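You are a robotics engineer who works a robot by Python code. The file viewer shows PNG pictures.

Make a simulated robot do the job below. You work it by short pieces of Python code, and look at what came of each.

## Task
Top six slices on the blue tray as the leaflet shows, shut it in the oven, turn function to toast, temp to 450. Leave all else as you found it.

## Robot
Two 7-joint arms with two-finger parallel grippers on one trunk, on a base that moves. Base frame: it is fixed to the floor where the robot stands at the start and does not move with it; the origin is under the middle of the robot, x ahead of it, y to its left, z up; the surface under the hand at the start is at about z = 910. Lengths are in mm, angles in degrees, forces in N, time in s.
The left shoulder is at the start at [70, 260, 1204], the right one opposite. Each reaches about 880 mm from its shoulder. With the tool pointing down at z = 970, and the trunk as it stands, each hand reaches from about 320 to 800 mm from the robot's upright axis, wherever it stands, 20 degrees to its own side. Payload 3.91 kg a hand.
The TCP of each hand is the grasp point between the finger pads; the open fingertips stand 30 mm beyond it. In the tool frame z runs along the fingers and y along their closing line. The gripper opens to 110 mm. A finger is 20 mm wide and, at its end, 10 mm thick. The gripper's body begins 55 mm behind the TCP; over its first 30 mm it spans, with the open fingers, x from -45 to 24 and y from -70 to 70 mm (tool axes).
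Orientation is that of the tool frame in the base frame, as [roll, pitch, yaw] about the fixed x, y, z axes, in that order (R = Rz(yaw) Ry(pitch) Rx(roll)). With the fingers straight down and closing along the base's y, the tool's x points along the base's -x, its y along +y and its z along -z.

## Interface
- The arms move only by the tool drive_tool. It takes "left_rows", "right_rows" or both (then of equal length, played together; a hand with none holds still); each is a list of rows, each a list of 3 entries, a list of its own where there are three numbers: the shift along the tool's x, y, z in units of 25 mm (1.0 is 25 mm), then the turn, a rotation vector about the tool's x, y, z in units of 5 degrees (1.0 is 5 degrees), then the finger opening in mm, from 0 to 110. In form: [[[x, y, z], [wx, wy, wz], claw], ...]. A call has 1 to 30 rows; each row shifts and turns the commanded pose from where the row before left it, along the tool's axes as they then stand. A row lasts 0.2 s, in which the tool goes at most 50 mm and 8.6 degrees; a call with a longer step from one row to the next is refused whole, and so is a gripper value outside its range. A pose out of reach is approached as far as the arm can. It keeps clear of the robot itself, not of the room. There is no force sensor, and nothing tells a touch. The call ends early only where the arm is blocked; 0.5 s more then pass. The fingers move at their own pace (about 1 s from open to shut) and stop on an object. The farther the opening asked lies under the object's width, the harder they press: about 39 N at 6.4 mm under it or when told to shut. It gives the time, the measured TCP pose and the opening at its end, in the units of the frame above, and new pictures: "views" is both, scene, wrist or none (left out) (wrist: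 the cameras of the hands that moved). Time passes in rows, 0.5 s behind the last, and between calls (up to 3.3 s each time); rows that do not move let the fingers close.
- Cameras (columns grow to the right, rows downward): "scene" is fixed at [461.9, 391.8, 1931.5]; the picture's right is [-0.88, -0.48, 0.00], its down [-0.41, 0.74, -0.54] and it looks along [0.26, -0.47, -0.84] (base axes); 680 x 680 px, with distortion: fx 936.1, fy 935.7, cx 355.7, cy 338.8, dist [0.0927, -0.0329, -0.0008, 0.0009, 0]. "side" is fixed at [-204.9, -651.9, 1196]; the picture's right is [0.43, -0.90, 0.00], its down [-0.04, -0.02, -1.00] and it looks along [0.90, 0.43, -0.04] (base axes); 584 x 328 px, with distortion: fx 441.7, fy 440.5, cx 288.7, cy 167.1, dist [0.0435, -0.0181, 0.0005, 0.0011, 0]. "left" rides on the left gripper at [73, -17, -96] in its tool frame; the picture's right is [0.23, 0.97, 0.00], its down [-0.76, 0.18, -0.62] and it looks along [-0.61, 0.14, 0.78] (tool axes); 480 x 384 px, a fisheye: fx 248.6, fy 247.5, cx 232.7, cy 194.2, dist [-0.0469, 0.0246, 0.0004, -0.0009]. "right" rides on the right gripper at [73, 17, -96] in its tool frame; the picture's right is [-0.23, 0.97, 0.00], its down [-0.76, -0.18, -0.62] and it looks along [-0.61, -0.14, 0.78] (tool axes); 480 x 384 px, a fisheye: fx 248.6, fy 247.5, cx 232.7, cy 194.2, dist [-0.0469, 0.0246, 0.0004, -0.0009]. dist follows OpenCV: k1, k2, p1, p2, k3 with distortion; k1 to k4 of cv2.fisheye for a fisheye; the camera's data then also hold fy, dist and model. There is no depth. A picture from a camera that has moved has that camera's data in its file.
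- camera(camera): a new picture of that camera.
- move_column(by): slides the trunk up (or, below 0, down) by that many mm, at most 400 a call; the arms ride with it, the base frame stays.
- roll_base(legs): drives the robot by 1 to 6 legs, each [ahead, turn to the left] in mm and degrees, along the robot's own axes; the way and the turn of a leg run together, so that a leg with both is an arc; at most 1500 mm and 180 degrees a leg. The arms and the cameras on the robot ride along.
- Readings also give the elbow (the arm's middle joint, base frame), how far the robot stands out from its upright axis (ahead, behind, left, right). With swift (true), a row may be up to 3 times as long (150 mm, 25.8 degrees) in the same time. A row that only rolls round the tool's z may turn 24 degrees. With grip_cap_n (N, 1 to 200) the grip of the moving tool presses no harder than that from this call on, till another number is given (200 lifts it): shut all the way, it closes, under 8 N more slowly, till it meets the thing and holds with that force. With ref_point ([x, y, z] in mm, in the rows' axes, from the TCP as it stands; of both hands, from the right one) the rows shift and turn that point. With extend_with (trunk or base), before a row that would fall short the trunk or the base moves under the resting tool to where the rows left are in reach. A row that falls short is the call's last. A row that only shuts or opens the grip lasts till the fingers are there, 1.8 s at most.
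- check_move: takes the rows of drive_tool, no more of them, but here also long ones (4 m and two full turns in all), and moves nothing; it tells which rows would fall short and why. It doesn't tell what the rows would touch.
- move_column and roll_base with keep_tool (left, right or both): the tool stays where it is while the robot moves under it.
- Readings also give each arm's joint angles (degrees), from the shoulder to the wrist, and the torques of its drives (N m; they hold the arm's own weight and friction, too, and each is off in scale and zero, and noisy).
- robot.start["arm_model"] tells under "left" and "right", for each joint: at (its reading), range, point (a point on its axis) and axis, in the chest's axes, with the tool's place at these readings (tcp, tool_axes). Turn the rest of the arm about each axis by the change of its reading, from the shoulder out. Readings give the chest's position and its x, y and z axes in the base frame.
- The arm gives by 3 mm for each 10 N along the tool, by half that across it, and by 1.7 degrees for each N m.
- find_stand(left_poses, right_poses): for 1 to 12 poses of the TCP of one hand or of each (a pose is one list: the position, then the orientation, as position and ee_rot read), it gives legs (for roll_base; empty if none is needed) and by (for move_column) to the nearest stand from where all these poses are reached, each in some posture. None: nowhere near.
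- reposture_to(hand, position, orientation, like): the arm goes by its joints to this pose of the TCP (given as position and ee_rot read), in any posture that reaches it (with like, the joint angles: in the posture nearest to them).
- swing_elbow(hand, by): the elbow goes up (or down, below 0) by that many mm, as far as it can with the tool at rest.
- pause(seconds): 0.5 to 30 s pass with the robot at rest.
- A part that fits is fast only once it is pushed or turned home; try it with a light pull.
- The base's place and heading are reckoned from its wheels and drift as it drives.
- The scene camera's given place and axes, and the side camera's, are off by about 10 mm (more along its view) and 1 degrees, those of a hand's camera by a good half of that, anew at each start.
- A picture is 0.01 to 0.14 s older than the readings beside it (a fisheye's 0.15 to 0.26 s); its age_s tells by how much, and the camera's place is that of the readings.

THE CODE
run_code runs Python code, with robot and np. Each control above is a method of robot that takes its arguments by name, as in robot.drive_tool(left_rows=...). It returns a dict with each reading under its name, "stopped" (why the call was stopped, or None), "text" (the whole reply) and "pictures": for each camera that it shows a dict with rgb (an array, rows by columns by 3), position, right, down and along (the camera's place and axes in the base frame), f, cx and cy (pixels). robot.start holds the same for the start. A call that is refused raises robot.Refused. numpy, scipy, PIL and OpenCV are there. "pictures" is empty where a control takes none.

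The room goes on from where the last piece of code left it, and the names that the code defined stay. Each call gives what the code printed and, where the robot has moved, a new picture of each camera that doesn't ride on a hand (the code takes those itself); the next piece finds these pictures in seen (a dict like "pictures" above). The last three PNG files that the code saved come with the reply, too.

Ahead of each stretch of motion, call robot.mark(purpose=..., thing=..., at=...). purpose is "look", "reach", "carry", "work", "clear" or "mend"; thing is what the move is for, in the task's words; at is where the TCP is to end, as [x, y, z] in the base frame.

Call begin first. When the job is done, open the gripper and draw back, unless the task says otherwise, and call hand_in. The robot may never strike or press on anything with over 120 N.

Request:
begin()

```text
The code runs in /workdir/runs/start0.
time: 0.0
left_position: [549.9, 350.6, 1309.7]
left_ee_rot: [180.0, 0.0, -180.0]
left_grip_width: 110.0
left_joint angles: [145.8, 2.1, 144.1, 62.3, 83.7, 72.1, -128.5]
left_joint torques: [27.26, -2.08, -2.41, -3.16, -0.18, -0.05, -0.12]
left_elbow: [303.9, 291.7, 1502.3]
right_position: [436.6, -137.5, 1348.0]
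right_ee_rot: [180.0, 0.0, -179.9]
right_grip_width: 110.1
right_joint angles: [158.1, 7.3, -124.2, 85.6, -83.6, 67.8, 149.9]
right_joint torques: [12.83, 2.94, 2.4, -5.55, 0.03, -0.05, 0.01]
right_elbow: [228.3, -283.7, 1550.9]
trunk travel left (down, up): [-714.0, 226.0]
robot x, y, heading: [2.3, -0.8, 0.4]
stands out: [604.0, 284.0, 470.0, 358.0]
chest position: [0.8, -0.4, 1203.8]
chest axes: [[1.0, 0.0, -0.0002], [0.0, 1.0, -0.0001], [0.0002, 0.0001, 1.0]]
at 0 s; pictures: scene, side
```

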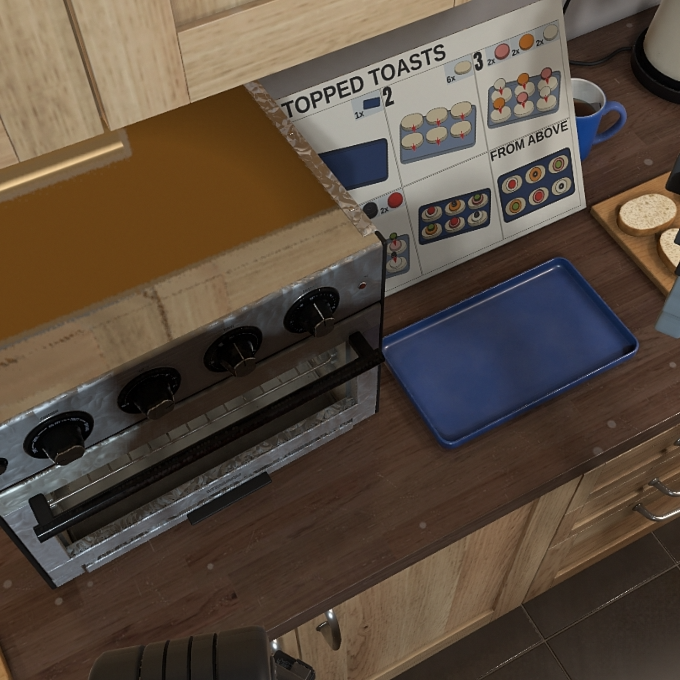

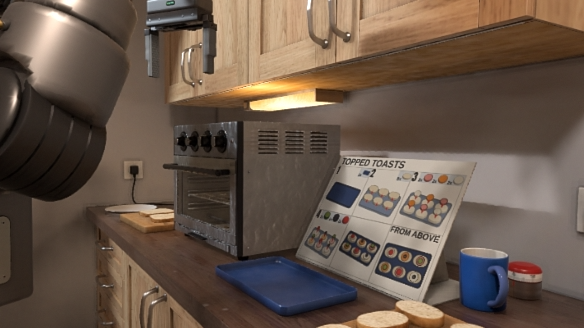

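```python
from PIL import Image
import cv2, json
print({k:v for k,v in robot.start.items() if k not in('pictures','text')})
P={}
for c in ['scene','side','left','right']:
    r=robot.camera(camera=c)
    P[c]=r['pictures'][c]
    print(c,{k:v for k,v in P[c].items() if k!='rgb'})
def up(a,s,box=None):
    if box: a=a[box[1]:box[3],box[0]:box[2]]
    return cv2.resize(a,None,fx=s,fy=s,interpolation=cv2.INTER_CUBIC)
def sv(a,n): Image.fromarray(a).save(n)
sv(up(P['left']['rgb'],2),'l.png');sv(up(P['right']['rgb'],2),'r.png')
sv(up(P['scene']['rgb'],4,(270,0,600,300)),'s.png')
```

```text
{'stopped': None, 'time': 0.0, 'left_position': [549.9, 350.6, 1309.7], 'left_ee_rot': [180.0, 0.0, -180.0], 'left_grip_width': 110.0, 'left_joint angles': [145.8, 2.1, 144.1, 62.3, 83.7, 72.1, -128.5], 'left_joint torques': [27.26, -2.08, -2.41, -3.16, -0.18, -0.05, -0.12], 'left_elbow': [303.9, 291.7, 1502.3], 'right_position': [436.6, -137.5, 1348.0], 'right_ee_rot': [180.0, 0.0, -179.9], 'right_grip_width': 110.1, 'right_joint angles': [158.1, 7.3, -124.2, 85.6, -83.6, 67.8, 149.9], 'right_joint torques': [12.83, 2.94, 2.4, -5.55, 0.03, -0.05, 0.01], 'right_elbow': [228.3, -283.7, 1550.9], 'trunk travel left (down, up)': [-714.0, 226.0], 'robot x, y, heading': [2.3, -0.8, 0.4], 'stands out': [604.0, 284.0, 470.0, 358.0], 'chest position': [0.8, -0.4, 1203.8], 'chest axes': [[1.0, 0.0, -0.0002], [0.0, 1.0, -0.0001], [0.0002, 0.0001, 1.0]], 'arm_model': {'left': {'at': [145.84, 2.1, 144.07, 62.27, 83.65, 72.13, -128.48], 'range': [[-66.0, 170.0], [-23.0, 147.0], [-147.0, 147.0], [2.0, 144.0], [-84.0, 84.0], [-115.0, 115.0], [-172.0, 172.0]], 'point': [[69.8, 187.7, 0.1], [69.8, 260.1, 0.1], [133.5, 264.2, 94.0], [302.5, 292.1, 298.4], [504.2, 409.0, 320.2], [550.1, 351.3, 296.4], [550.1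, 351.3, 241.4]], 'axis': [[0.0, -1.0, -0.0001], [-0.8275, 0.0, 0.5614], [-0.561, -0.0365, -0.827], [-0.5022, 0.8091, 0.305], [-0.1905, 0.2405, -0.9518], [0.7828, 0.6223, 0.0006], [-0.0004, -0.0004, 1.0]], 'slides': [False, False, False, False, False, False, False], 'tcp': [550.2, 351.3, 106.4], 'tool_axes': [[-1.0, 0.0001, -0.0004], [0.0001, 1.0, 0.0004], [0.0004, 0.0004, -1.0]]}, 'right': {'at': [158.06, 7.32, -124.16, 85.65, -83.65, 67.8, 149.92], 'range': [[-66.0, 170.0], [-23.0, 147.0], [-147.0, 147.0], [2.0, 144.0], [-84.0, 84.0], [-115.0, 115.0], [-172.0, 172.0]], 'point': [[69.8, -187.9, 0.1], [69.8, -260.2, 0.1], [111.9, -274.7, 104.5], [227.4, -283.0, 344.7], [373.7, -101.2, 363.8], [435.8, -137.2, 334.5], [435.8, -137.2, 279.5]], 'axis': [[0.0, -1.0, -0.0001], [0.9276, 0.0, -0.3735], [0.3705, -0.1275, 0.9201], [-0.7409, 0.5569, 0.3755], [0.3269, -0.1895, 0.9259], [0.5012, 0.8653, 0.0002], [0.0002, 0.0001, -1.0]], 'slides': [False, False, False, False, False, False, False], 'tcp': [435.8, -137.2, 144.5], 'tool_axes': [[-1.0, 0.0, -0.0002], [0.0, 1.0, 0.0001], [0.0002, 0.0001, -1.0]]}}}
scene {'position': array([ 461.9,  391.8, 1931.5]), 'right': array([-0.875 , -0.4842,  0.    ]), 'down': array([-0.4081,  0.7375, -0.5381]), 'along': array([ 0.2606, -0.4708, -0.8429]), 'f': 936.1, 'cx': 355.7, 'cy': 338.8, 'fy': 935.7, 'dist': array([ 0.0927, -0.0329, -0.0008,  0.0009,  0.    ]), 'model': 'radial', 'age_s': 0.112}
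side {'position': array([-204.9, -651.9, 1196. ]), 'right': array([ 0.4274, -0.9041,  0.    ]), 'down': array([-0.0405, -0.0192, -0.999 ]), 'along': array([ 0.9032,  0.427 , -0.0448]), 'f': 441.7, 'cx': 288.7, 'cy': 167.1, 'fy': 440.5, 'dist': array([ 0.0435, -0.0181,  0.0005,  0.0011,  0.    ]), 'model': 'radial', 'age_s': 0.12}
left {'position': array([ 478.6,  335.9, 1406.1]), 'right': array([-2.260e-01,  9.742e-01,  8.000e-04]), 'down': array([0.7616, 0.1761, 0.6235]), 'along': array([ 0.6073,  0.1415, -0.7818]), 'f': 248.6, 'cx': 232.7, 'cy': 194.2, 'fy': 247.5, 'dist': array([-0.0469,  0.0246,  0.0004, -0.0009]), 'model': 'fisheye', 'age_s': 0.209}
right {'position': array([ 364. , -119.7, 1443. ]), 'right': array([ 0.2273,  0.9739, -0.0017]), 'down': array([ 0.7623, -0.1768,  0.6226]), 'along': array([ 0.6061, -0.1427, -0.7825]), 'f': 248.6, 'cx': 232.7, 'cy': 194.2, 'fy': 247.5, 'dist': array([-0.0469,  0.0246,  0.0004, -0.0009]), 'model': 'fisheye', 'age_s': 0.172}
at 0 s; pictures: l.png, r.png, s.png
```

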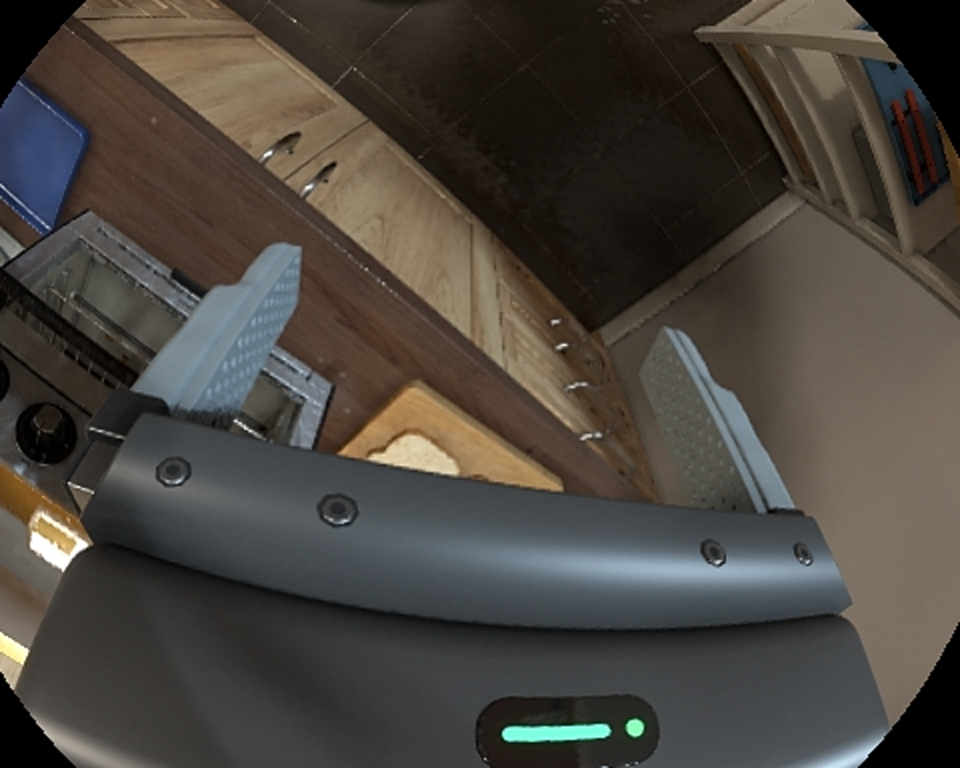

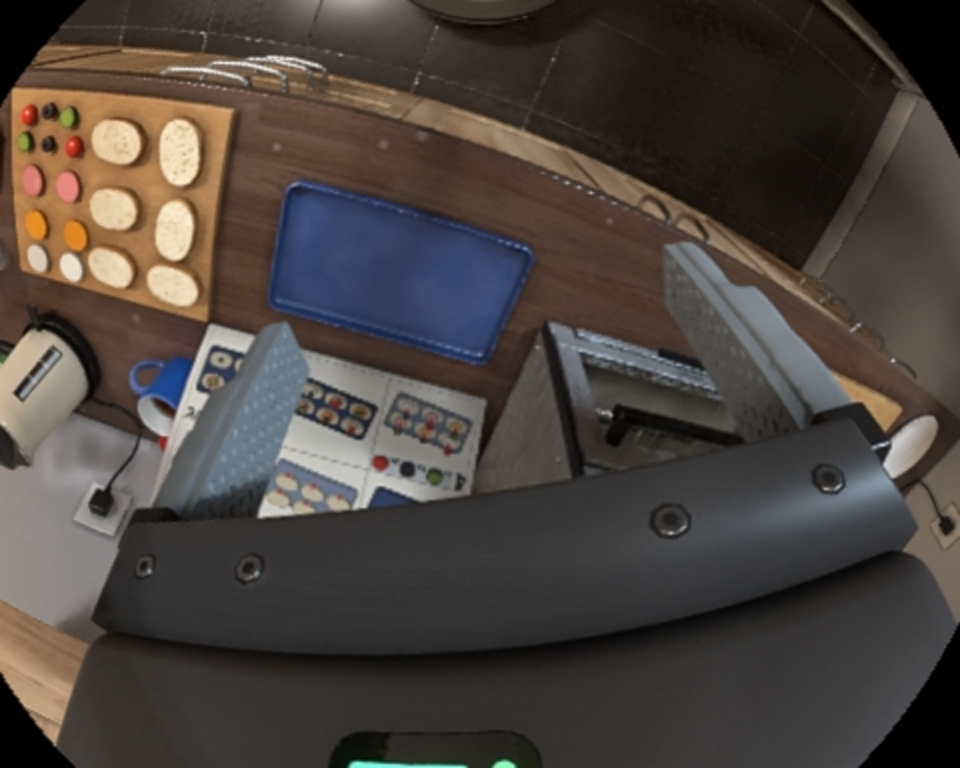

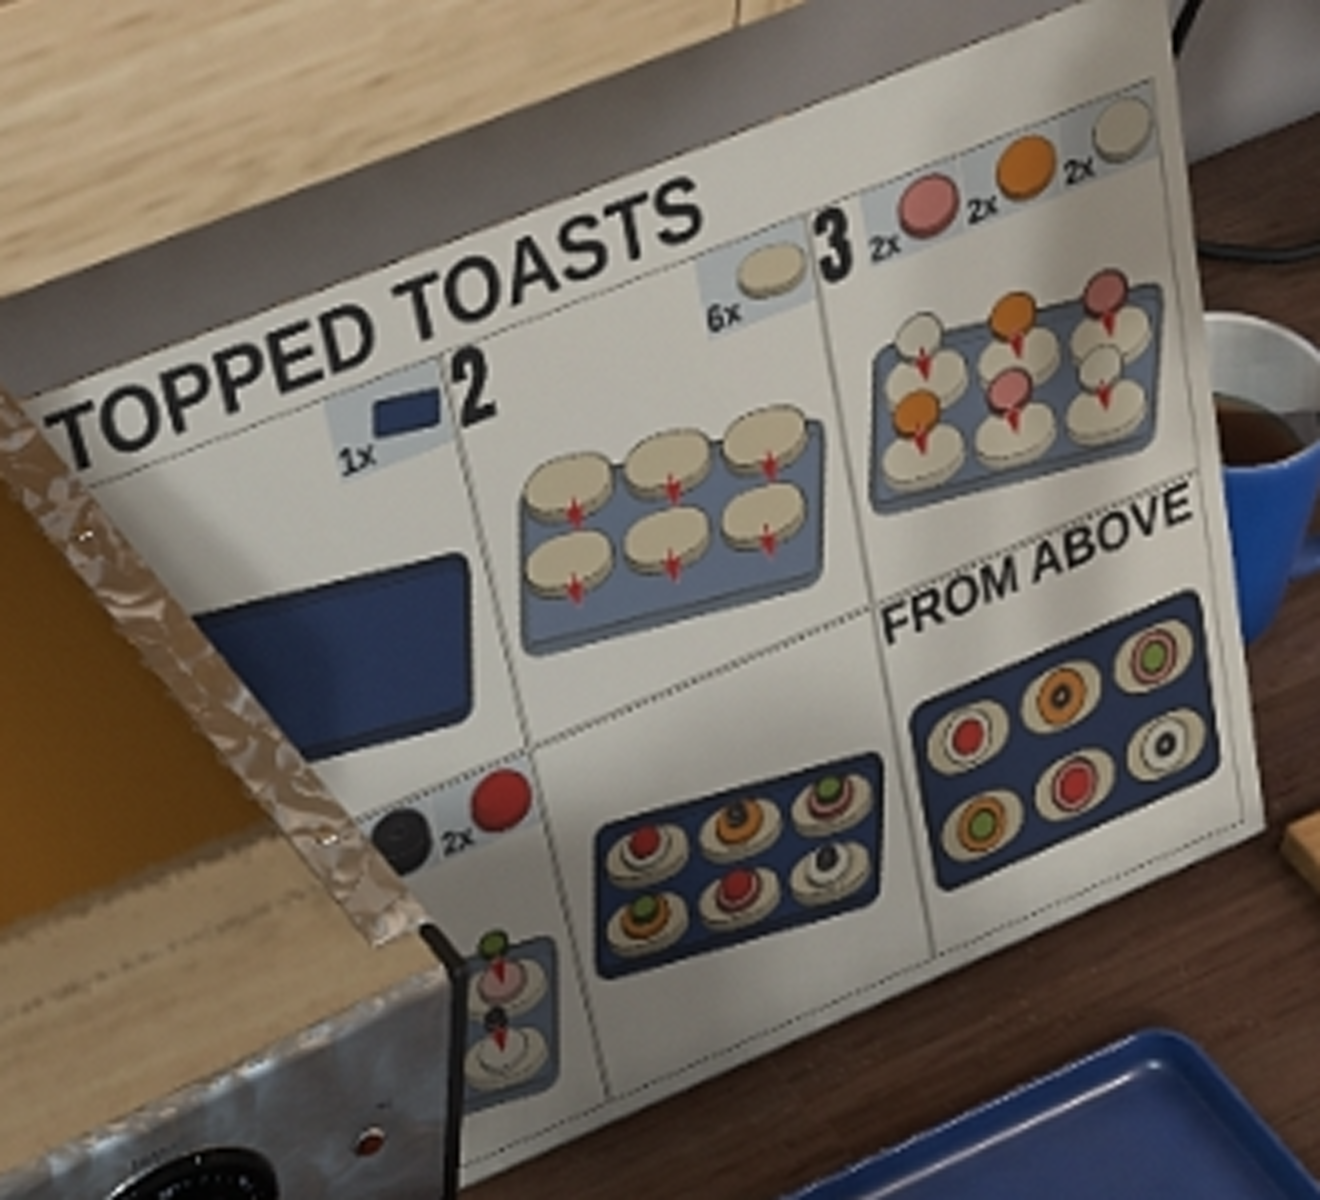

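```python
from scipy.spatial.transform import Rotation as Rot
from scipy.optimize import least_squares
np.set_printoptions(precision=1,suppress=True)
def K(p): return np.array([[p['f'],0,p['cx']],[0,p['fy'],p['cy']],[0,0,1.]])
def Rc(p): return np.array([p['right'],p['down'],p['along']],float).T
def ray(p,uv):
    uv=np.array(uv,float).reshape(-1,1,2)
    if p['model']=='fisheye': n=cv2.fisheye.undistortPoints(uv,K(p),np.array(p['dist'],float))
    else: n=cv2.undistortPoints(uv,K(p),np.array(p['dist'],float))
    n=n.reshape(-1,2); d=np.c_[n,np.ones(len(n))]@Rc(p).T
    return d/np.linalg.norm(d,axis=1)[:,None]
def onz(p,uv,z):
    d=ray(p,uv); o=np.array(p['position'],float)
    X=o+d*((z-o[2])/d[:,2])[:,None]
    return X[0] if np.ndim(uv)==1 else X
def proj(p,X):
    X=np.array(X,float); c=(X.reshape(-1,3)-p['position'])@Rc(p)
    if p['model']=='fisheye':
        r=np.hypot(c[:,0],c[:,1])+1e-12; th=np.arctan2(r,c[:,2]); k=p['dist']
        td=th*(1+k[0]*th**2+k[1]*th**4+k[2]*th**6+k[3]*th**8)
        uv=np.c_[p['f']*td*c[:,0]/r+p['cx'],p['fy']*td*c[:,1]/r+p['cy']]
    else:
        uv=cv2.projectPoints(c.reshape(-1,1,3),np.zeros(3),np.zeros(3),K(p),np.array(p['dist'],float))[0].reshape(-1,2)
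    return uv[0] if X.ndim==1 else uv
def tri(obs):
    A=np.zeros((3,3));b=np.zeros(3)
    L=[]
    for p,uv in obs:
        d=ray(p,uv)[0];o=np.array(p['position'],float);M=np.eye(3)-np.outer(d,d);A+=M;b+=M@o;L.append((M,o))
    X=np.linalg.solve(A,b)
    return X,[round(float(np.linalg.norm(M@(X-o))),1) for M,o in L]
def ortho(p,z,x0,x1,y0,y1,s=2):
    # picture: up=+x, left=+y
    xs=np.arange(x1,x0,-1/s);ys=np.arange(y1,y0,-1/s)
    XX,YY=np.meshgrid(xs,ys,indexing='ij')
    uv=proj(p,np.c_[XX.ravel(),YY.ravel(),np.full(XX.size,z)]).reshape(*XX.shape,2).astype(np.float32)
    return cv2.remap(p['rgb'],uv[...,0],uv[...,1],cv2.INTER_CUBIC)
def grid(im,x0,x1,y0,y1,s,st=100):
    im=im.copy()
    for x in range(int(np.ceil(x0/st))*st,int(x1),st):
        r=int((x1-x)*s);cv2.line(im,(0,r),(im.shape[1],r),(0,255,0),1);cv2.putText(im,str(x),(2,r-2),0,0.45,(255,255,0),1)
    for y in range(int(np.ceil(y0/st))*st,int(y1),st):
        c=int((y1-y)*s);cv2.line(im,(c,0),(c,im.shape[0]),(0,255,0),1);cv2.putText(im,str(y),(c+2,12),0,0.45,(255,255,0),1)
    return im
B=(-100,1200,-900,700)
sv(grid(ortho(P['scene'],910,*B,s=.8),*B,.8),'a.png')
sv(grid(ortho(P['right'],910,*B,s=.8),*B,.8),'b.png')
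sv(up(P['side']['rgb'],3),'c.png')
```

```text
at 0 s; pictures: a.png, b.png, c.png
```

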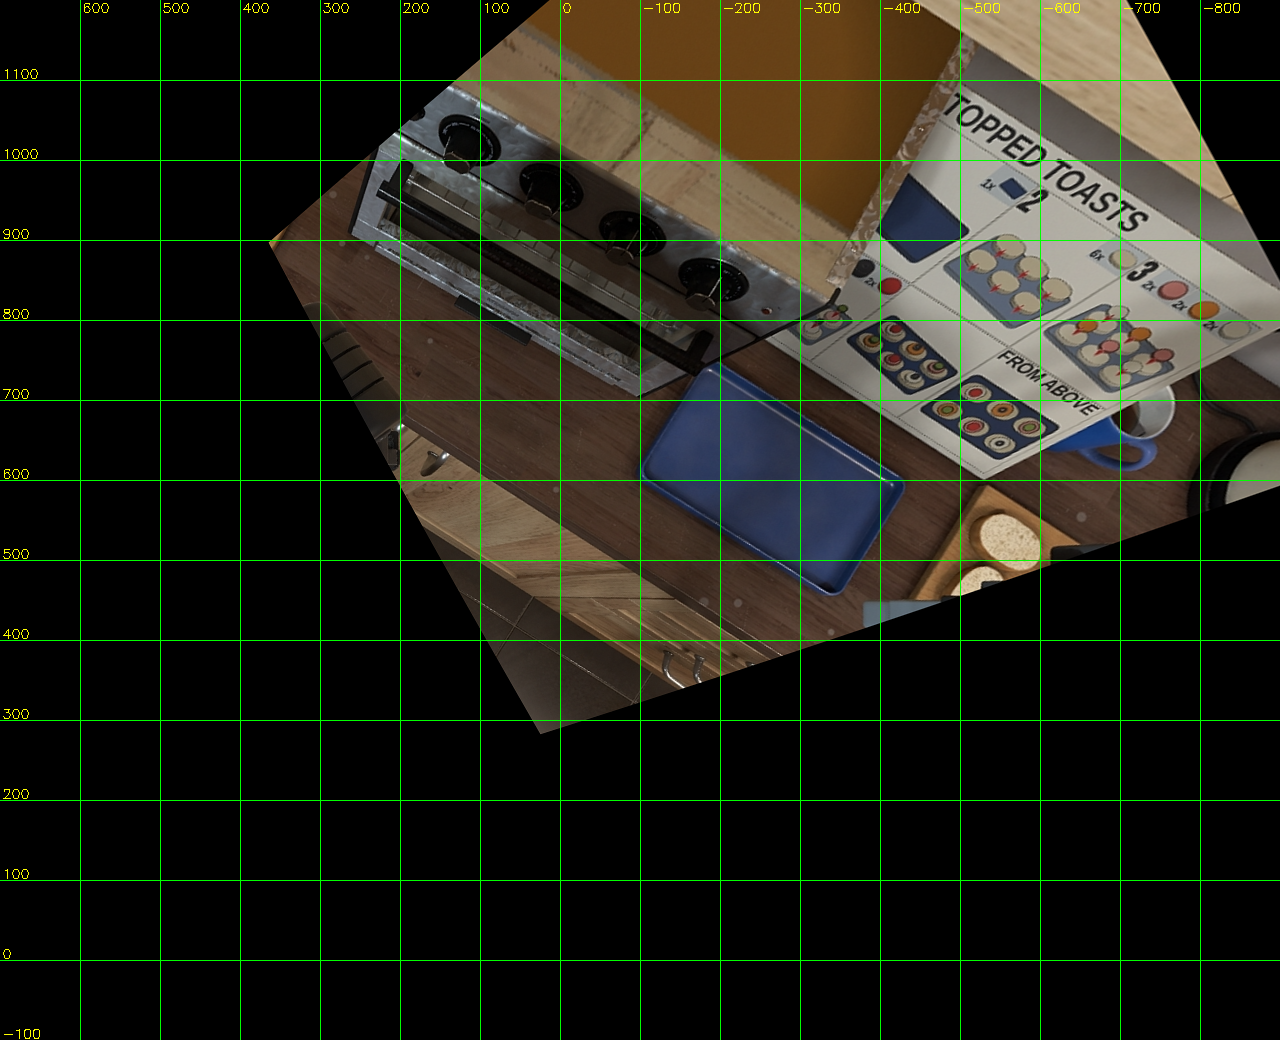

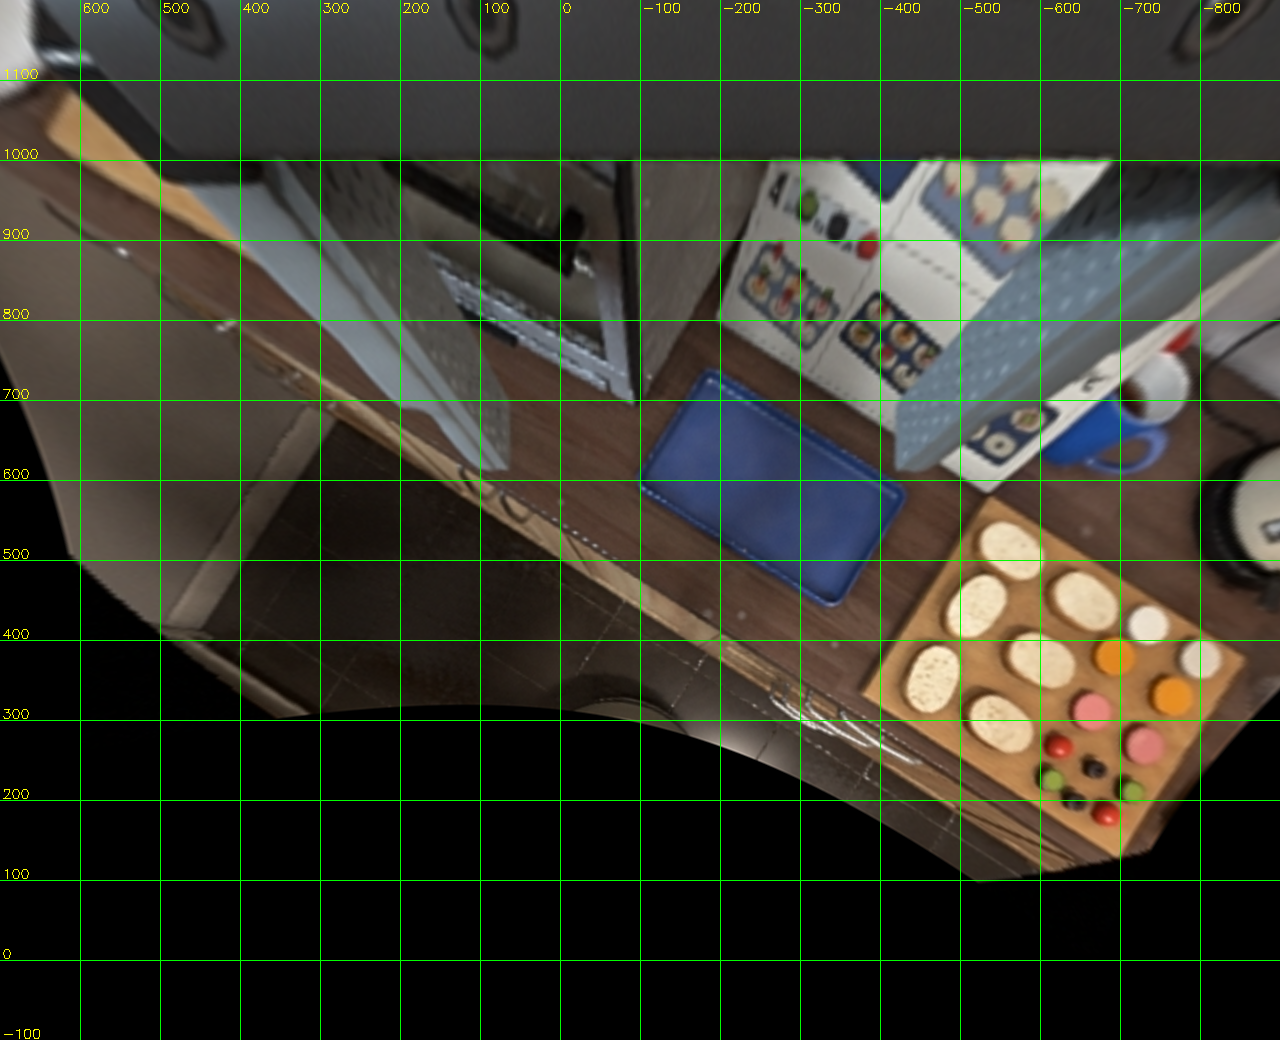

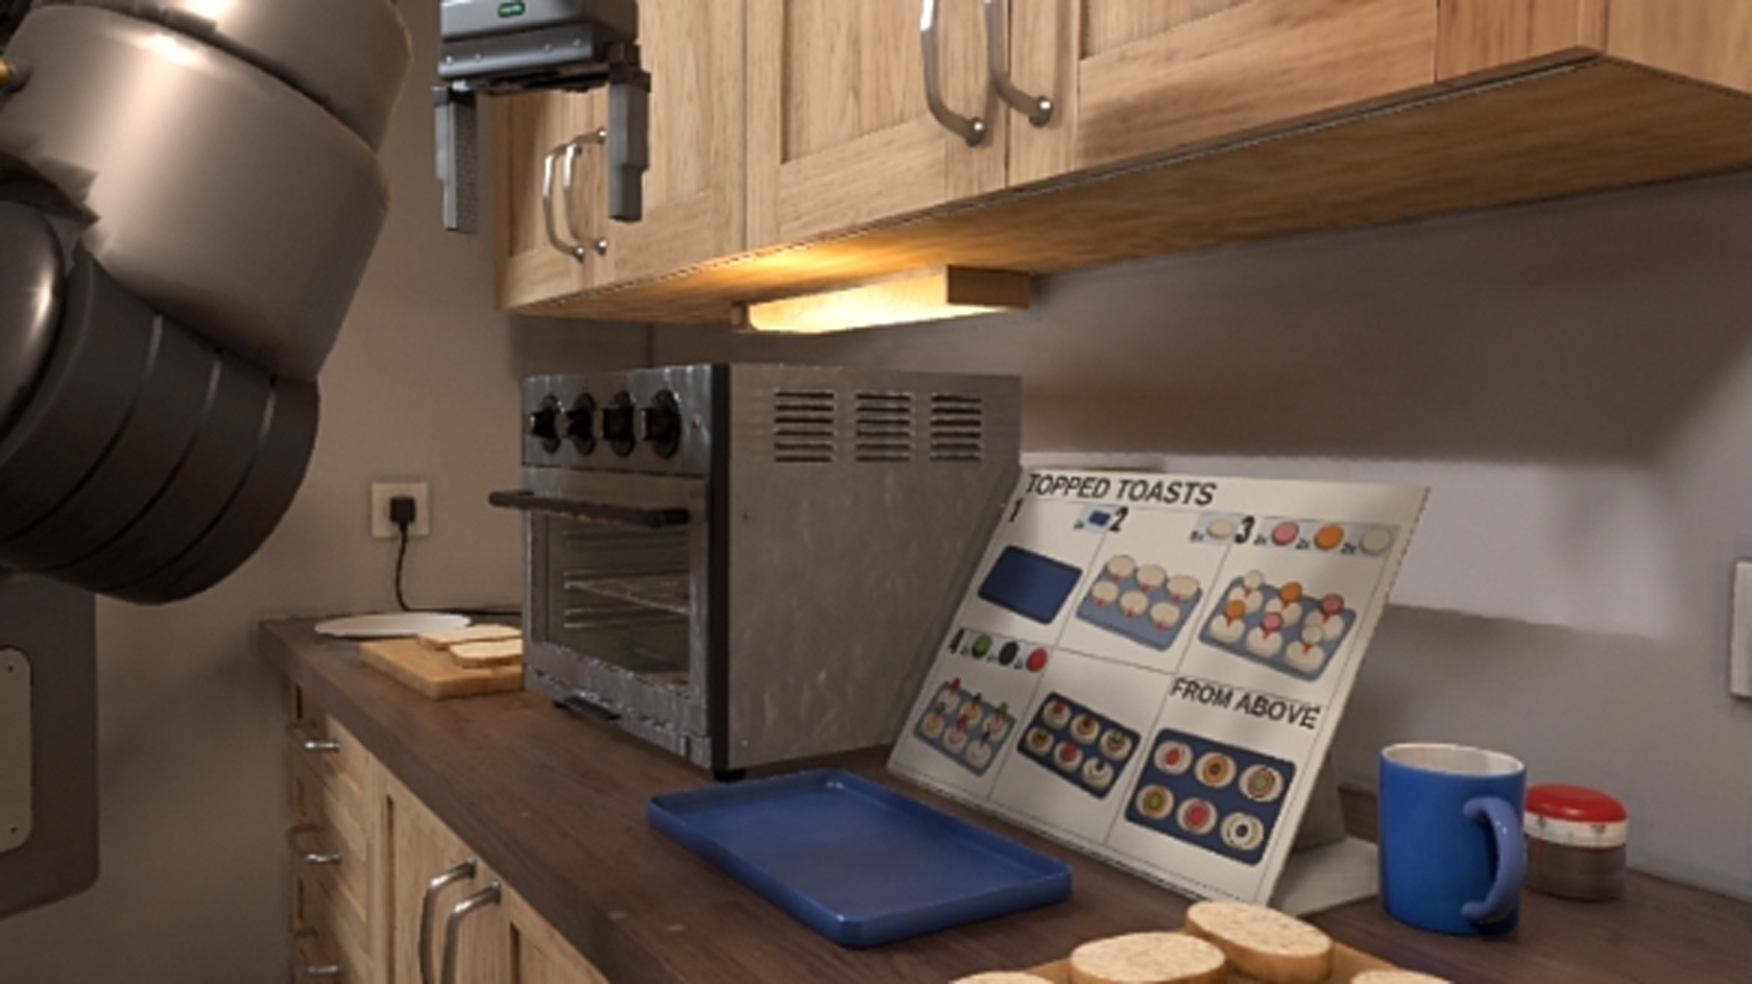

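```python
def gam(a,g=0.6): return (255*(a/255.)**g).astype(np.uint8)
sv(gam(up(P['scene']['rgb'],4,(0,220,400,600))),'a.png')
sv(gam(up(P['side']['rgb'],8,(150,110,370,320)),.7),'b.png')
sv(up(P['right']['rgb'],6,(0,30,280,200)),'c.png')
```

```text
at 0 s; pictures: a.png, b.png, c.png
```

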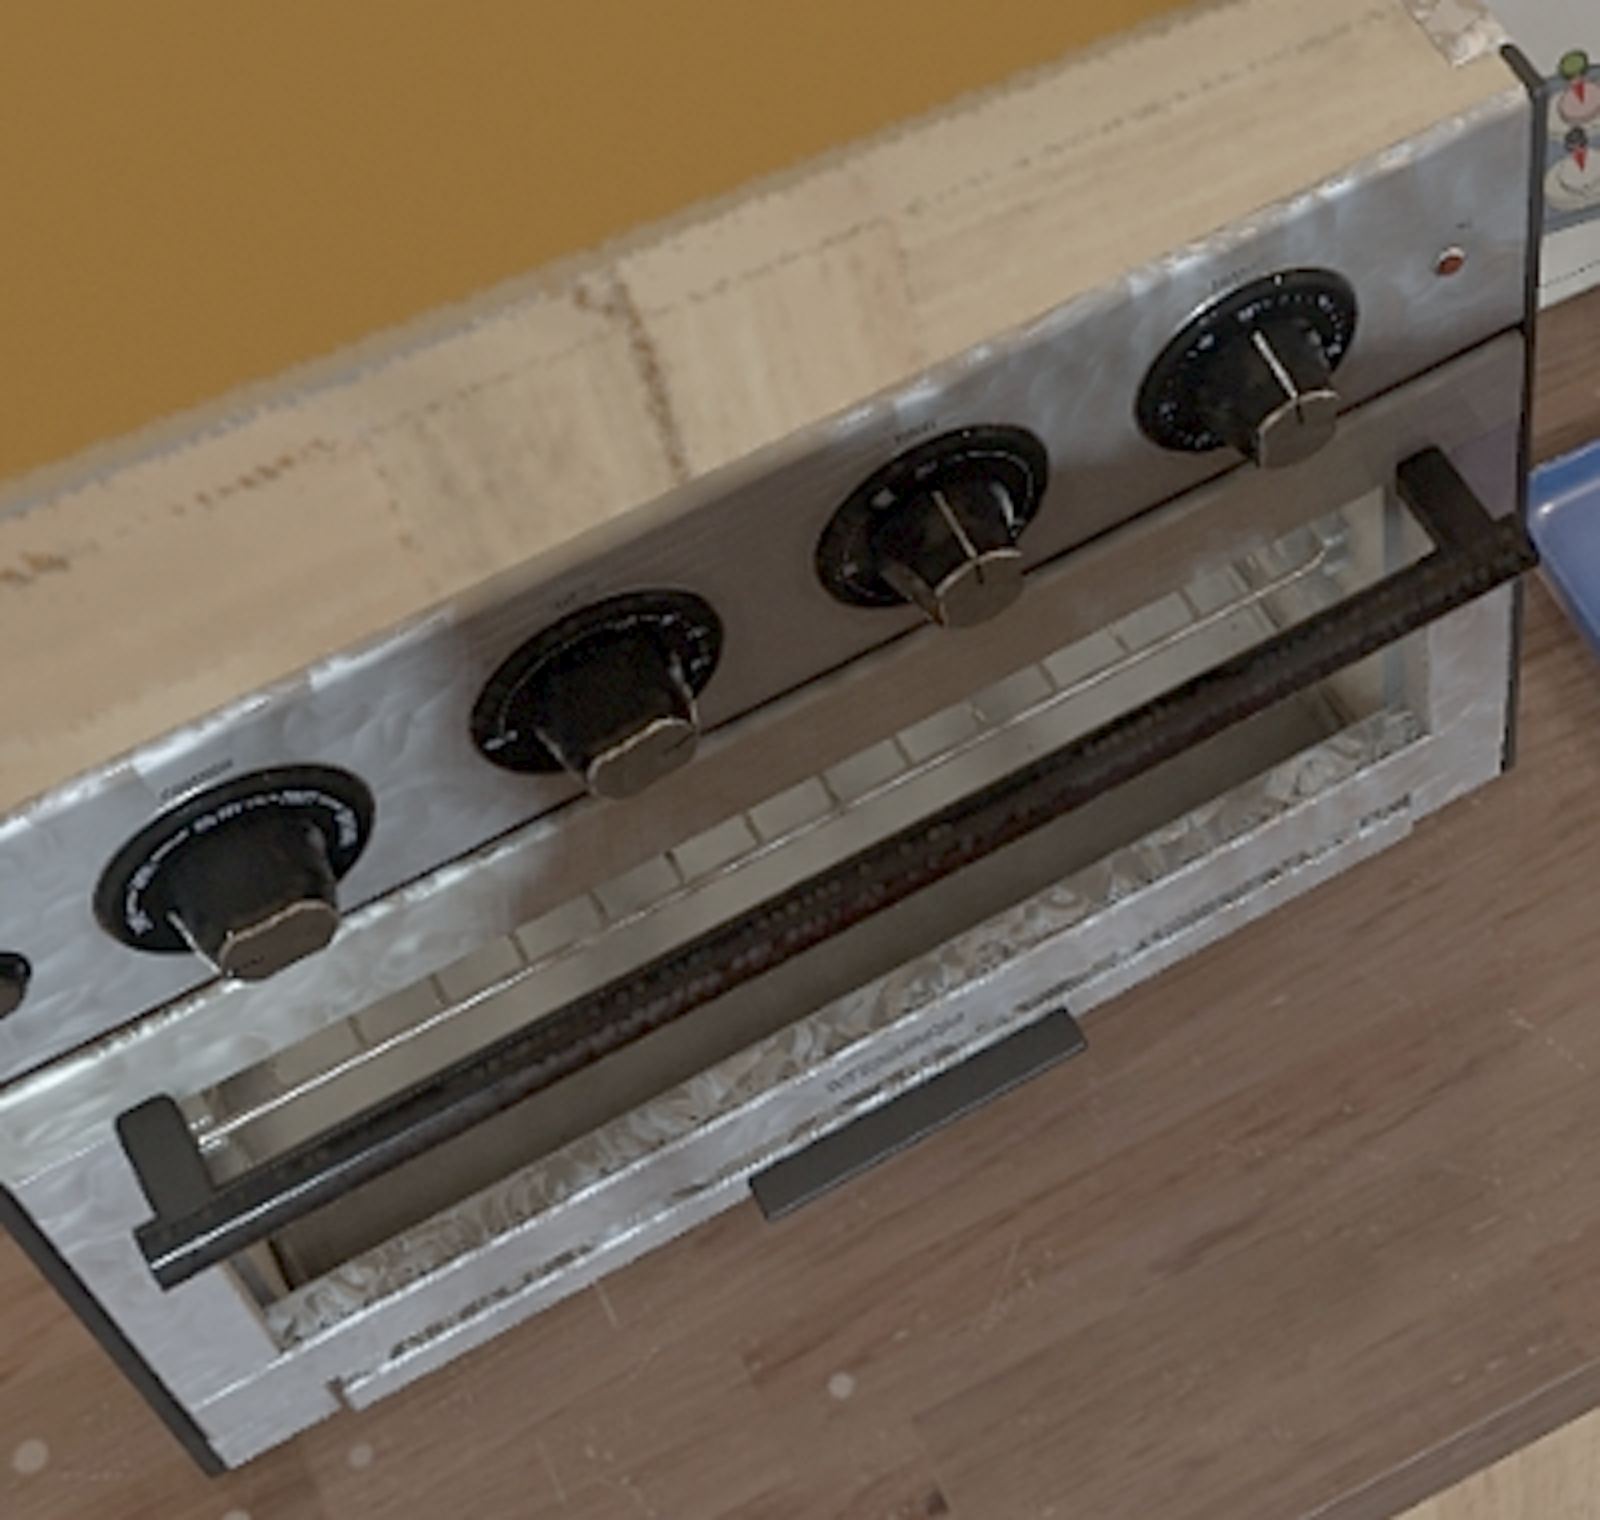

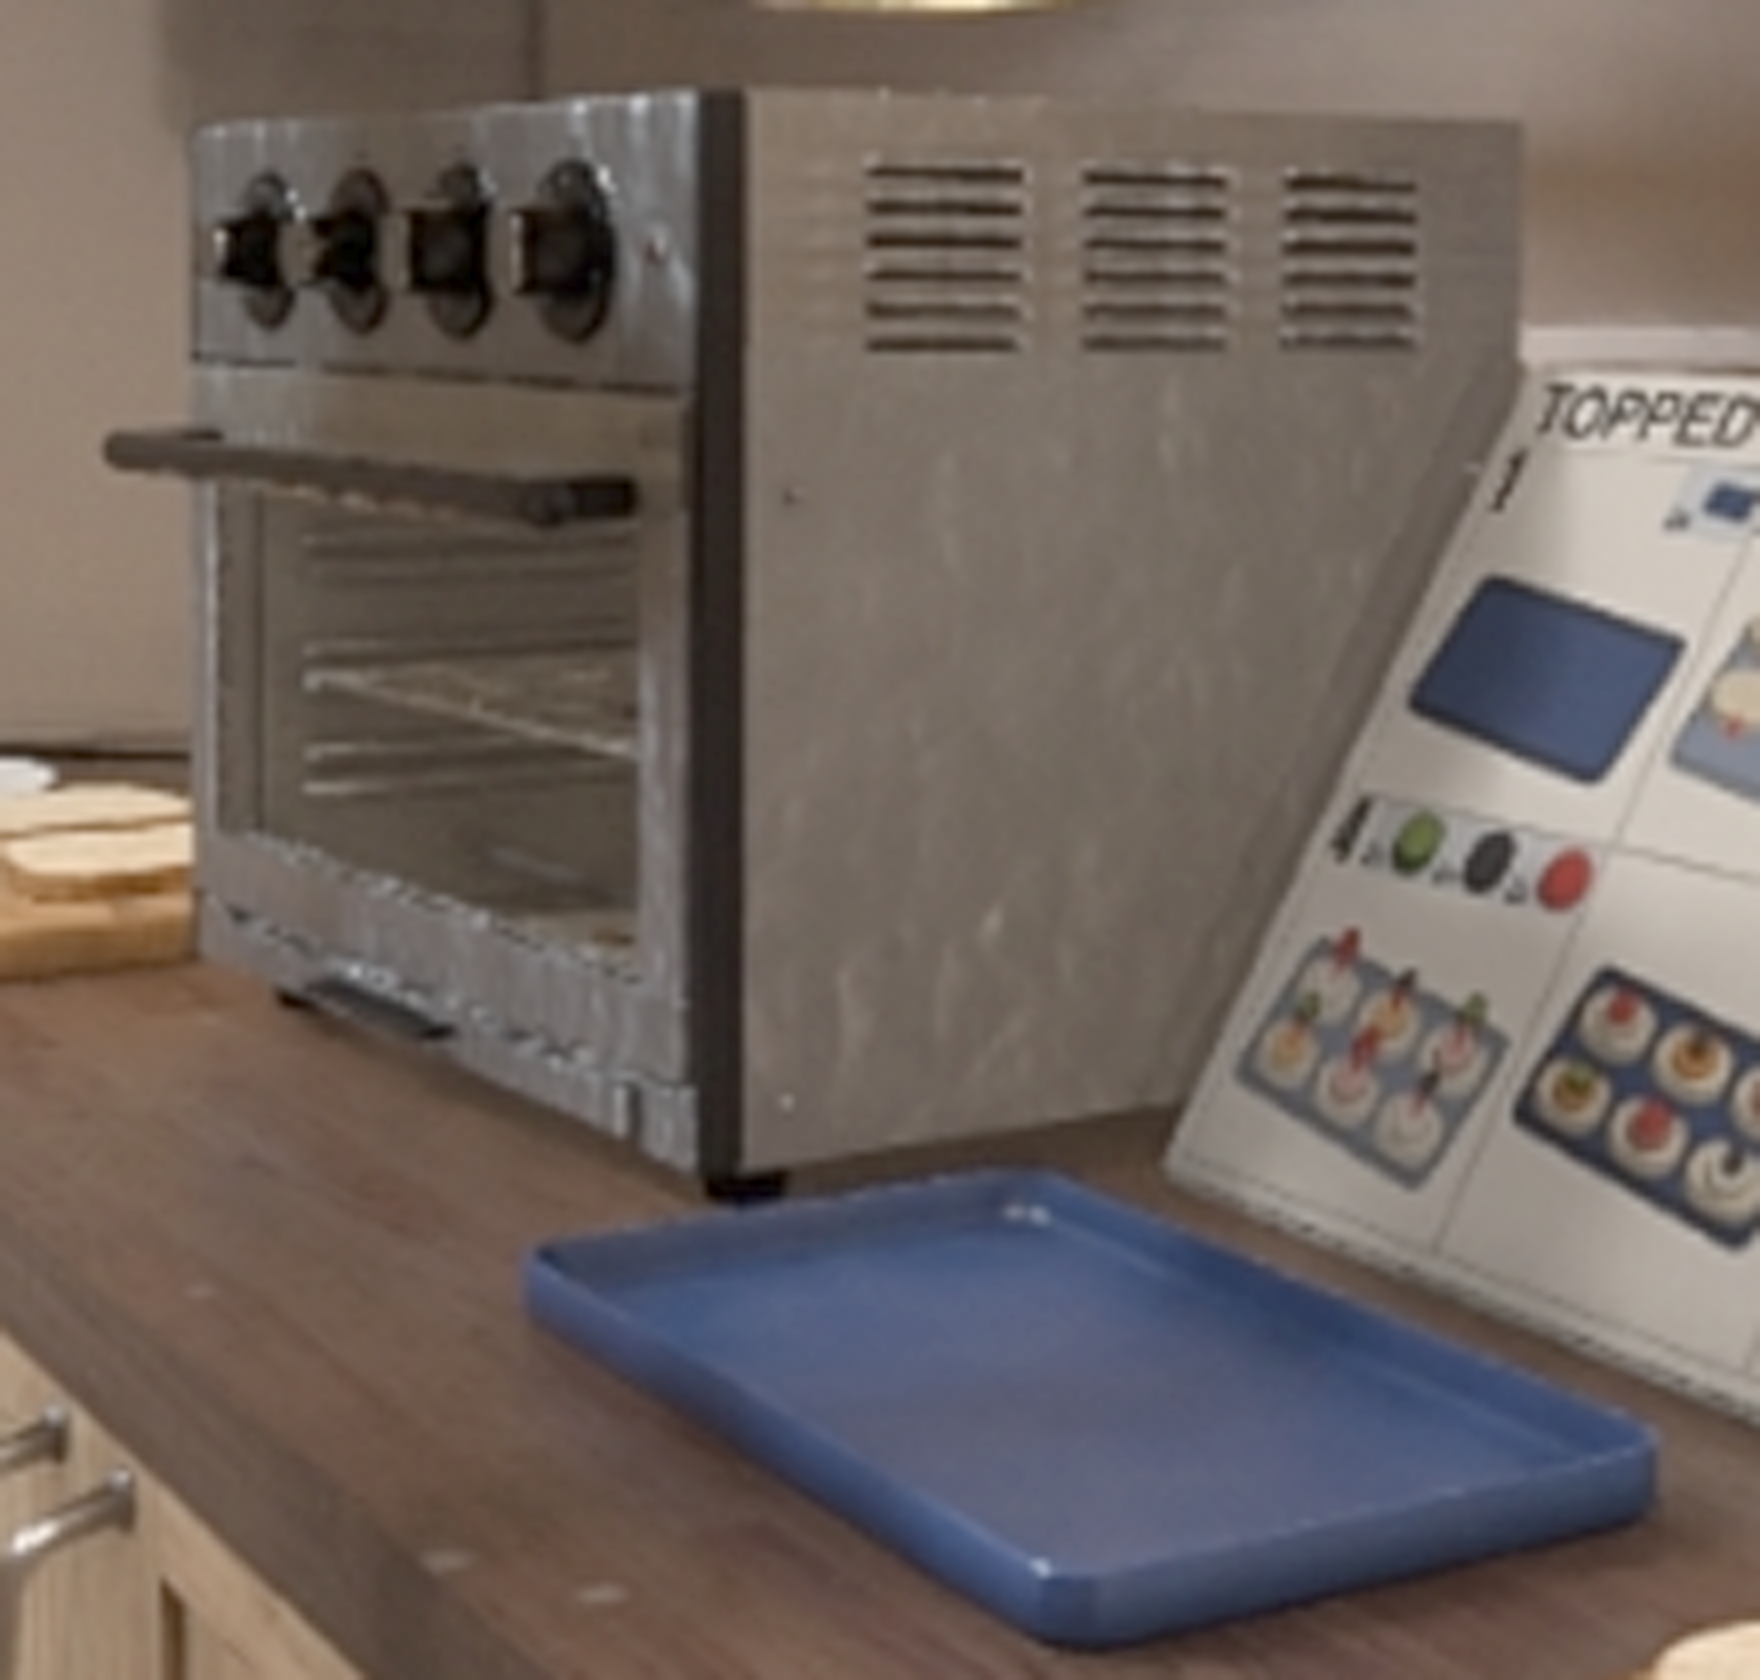

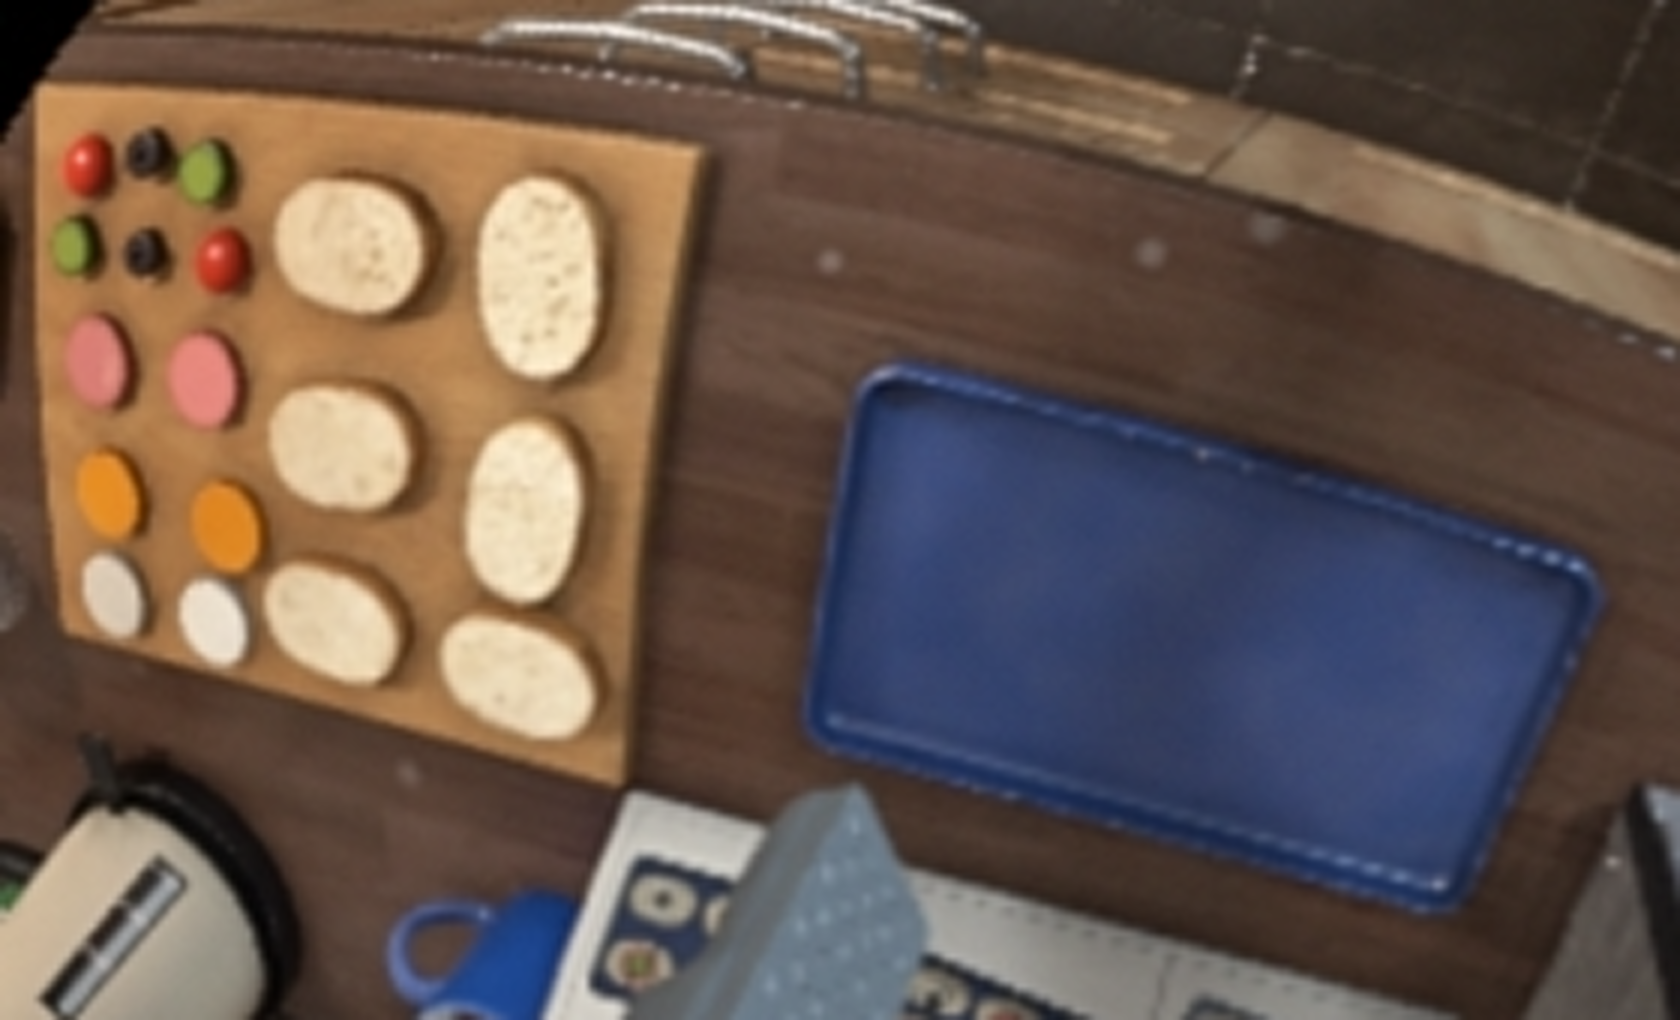

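```python
A=np.radians(-32.5)
U=np.array([np.cos(A),np.sin(A),0]);V=np.array([-np.sin(A),np.cos(A),0]);Z=np.array([0,0,1.])
C=np.array([U,V,Z]).T
def uvz(X): return np.array(X)@C
def xyz(u): return np.array(u,float)@C.T
def px(X,Y,s,box=(0,0)): return ((X+.5)/s-.5+box[0],(Y+.5)/s-.5+box[1])
S=lambda X,Y:(P['scene'],px(X,Y,4,(0,220)))
D=lambda X,Y:(P['side'],px(X,Y,8,(150,110)))
D3=lambda X,Y:(P['side'],px(X,Y,3))
Rr=lambda X,Y:(P['right'],px(X,Y,6,(0,30)))
for n,o in dict(lamp=[S(1449,263),D(657,250)],frb=[S(1506,770),D(700,1172),Rr(1640,790)],hR=[S(1528,538),D(548,503)],hL=[S(148,1260),D(120,452)],
  flb=[S(222,1470),D(198,955)],frt=[S(1532,88),D(700,92)],k1=[S(278,940),D(222,252)],k2=[S(642,760),D(312,248)],k3=[S(978,590),D(408,245)],k4=[S(1298,430),D(520,240)],
  rackL=[S(200,1143),D(322,678)],doorTR=[S(1522,328),D(692,398)],doorBR=[S(1512,728),D(692,1090)],
  spot1=[(P['scene'],(611.3,423.5)),D(600,1594),Rr(1152,252)],spot2=[(P['scene'],(597,452)),D(447,1559),Rr(1267,228)],
  slice=[(P['scene'],(647.5,213)),D3(1258,926),Rr(518,676)]).items():
    X,e=tri(o);print(n,X,uvz(X),e)
# cupboard lower front edge: side line x scene line
for uv in [(100,123),(185,104)]:
    d=ray(P['scene'],uv)[0];o=P['scene']['position']
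    n=np.cross(ray(P['side'],px(750,250,3))[0],ray(P['side'],px(1590,50,3))[0])
    t=(P['side']['position']-o)@n/(d@n);print('cup',uvz(o+t*d))
def Rm(e): return Rot.from_euler('xyz',e,degrees=True).as_matrix()
r0=robot.start
R=Rm(r0['right_ee_rot']);p=np.array(r0['right_position'])
im=up(P['right']['rgb'],4)
for sy in(-1,1):
  for x in(-10,10):
    for y in(55,65):
      for z in(30,0,-30):
        q=proj(P['right'],p+R@[x,sy*y,z]);cv2.circle(im,(int((q[0]+.5)*4),int((q[1]+.5)*4)),3,(255,0,0) if y==55 else (0,255,0),-1)
sv(im[400:1150,250:1800],'a.png')
```

```text
lamp [ 708.7  -66.2 1211.6] [ 633.3  325.  1211.6] [0.5, 0.5]
frb [693.1 -90.8 929.9] [633.3 295.8 929.9] [6.8, 4.6, 9.0]
hR [ 676.2  -48.9 1136.1] [ 596.6  322.1 1136.1] [0.3, 0.3]
hL [ 851.6  264.  1139.5] [ 576.3  680.2 1139.5] [1.5, 1.5]
flb [896.2 267.1 938.3] [612.3 706.8 938.3] [0.9, 0.9]
frt [ 699.4  -88.  1258.7] [ 637.1  301.6 1258.7] [0.1, 0.1]
k1 [ 838.6  206.8 1214. ] [ 596.2  625.  1214. ] [1.1, 1.1]
k2 [ 797.9  134.8 1214. ] [ 600.5  542.4 1214. ] [2.0, 2.0]
k3 [ 757.5   63.7 1214. ] [ 604.7  460.8 1214. ] [1.9, 1.9]
k4 [ 716.8   -8.5 1214.1] [ 609.2  378.  1214.1] [2.5, 2.5]
rackL [ 907.4  217.2 1048.3] [ 648.6  670.7 1048.3] [1.4, 1.4]
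doorTR [ 698.2  -85.3 1167.2] [ 634.7  303.2 1167.2] [0.1, 0.1]
doorBR [696.7 -86.2 958.7] [633.9 301.7 958.7] [0.9, 0.9]
spot1 [ 439.1 -223.7  911. ] [490.6  47.3 911. ] [7.9, 1.8, 8.3]
spot2 [ 441.2 -181.   910.8] [469.3  84.4 910.8] [7.6, 2.4, 8.2]
slice [ 513.2 -539.8  936.1] [ 722.8 -179.5  936.1] [7.9, 3.6, 8.6]
cup [ 767.2  493.6 1382. ]
cup [ 758.8  424.  1378.5]
at 0 s; pictures: a.png
```

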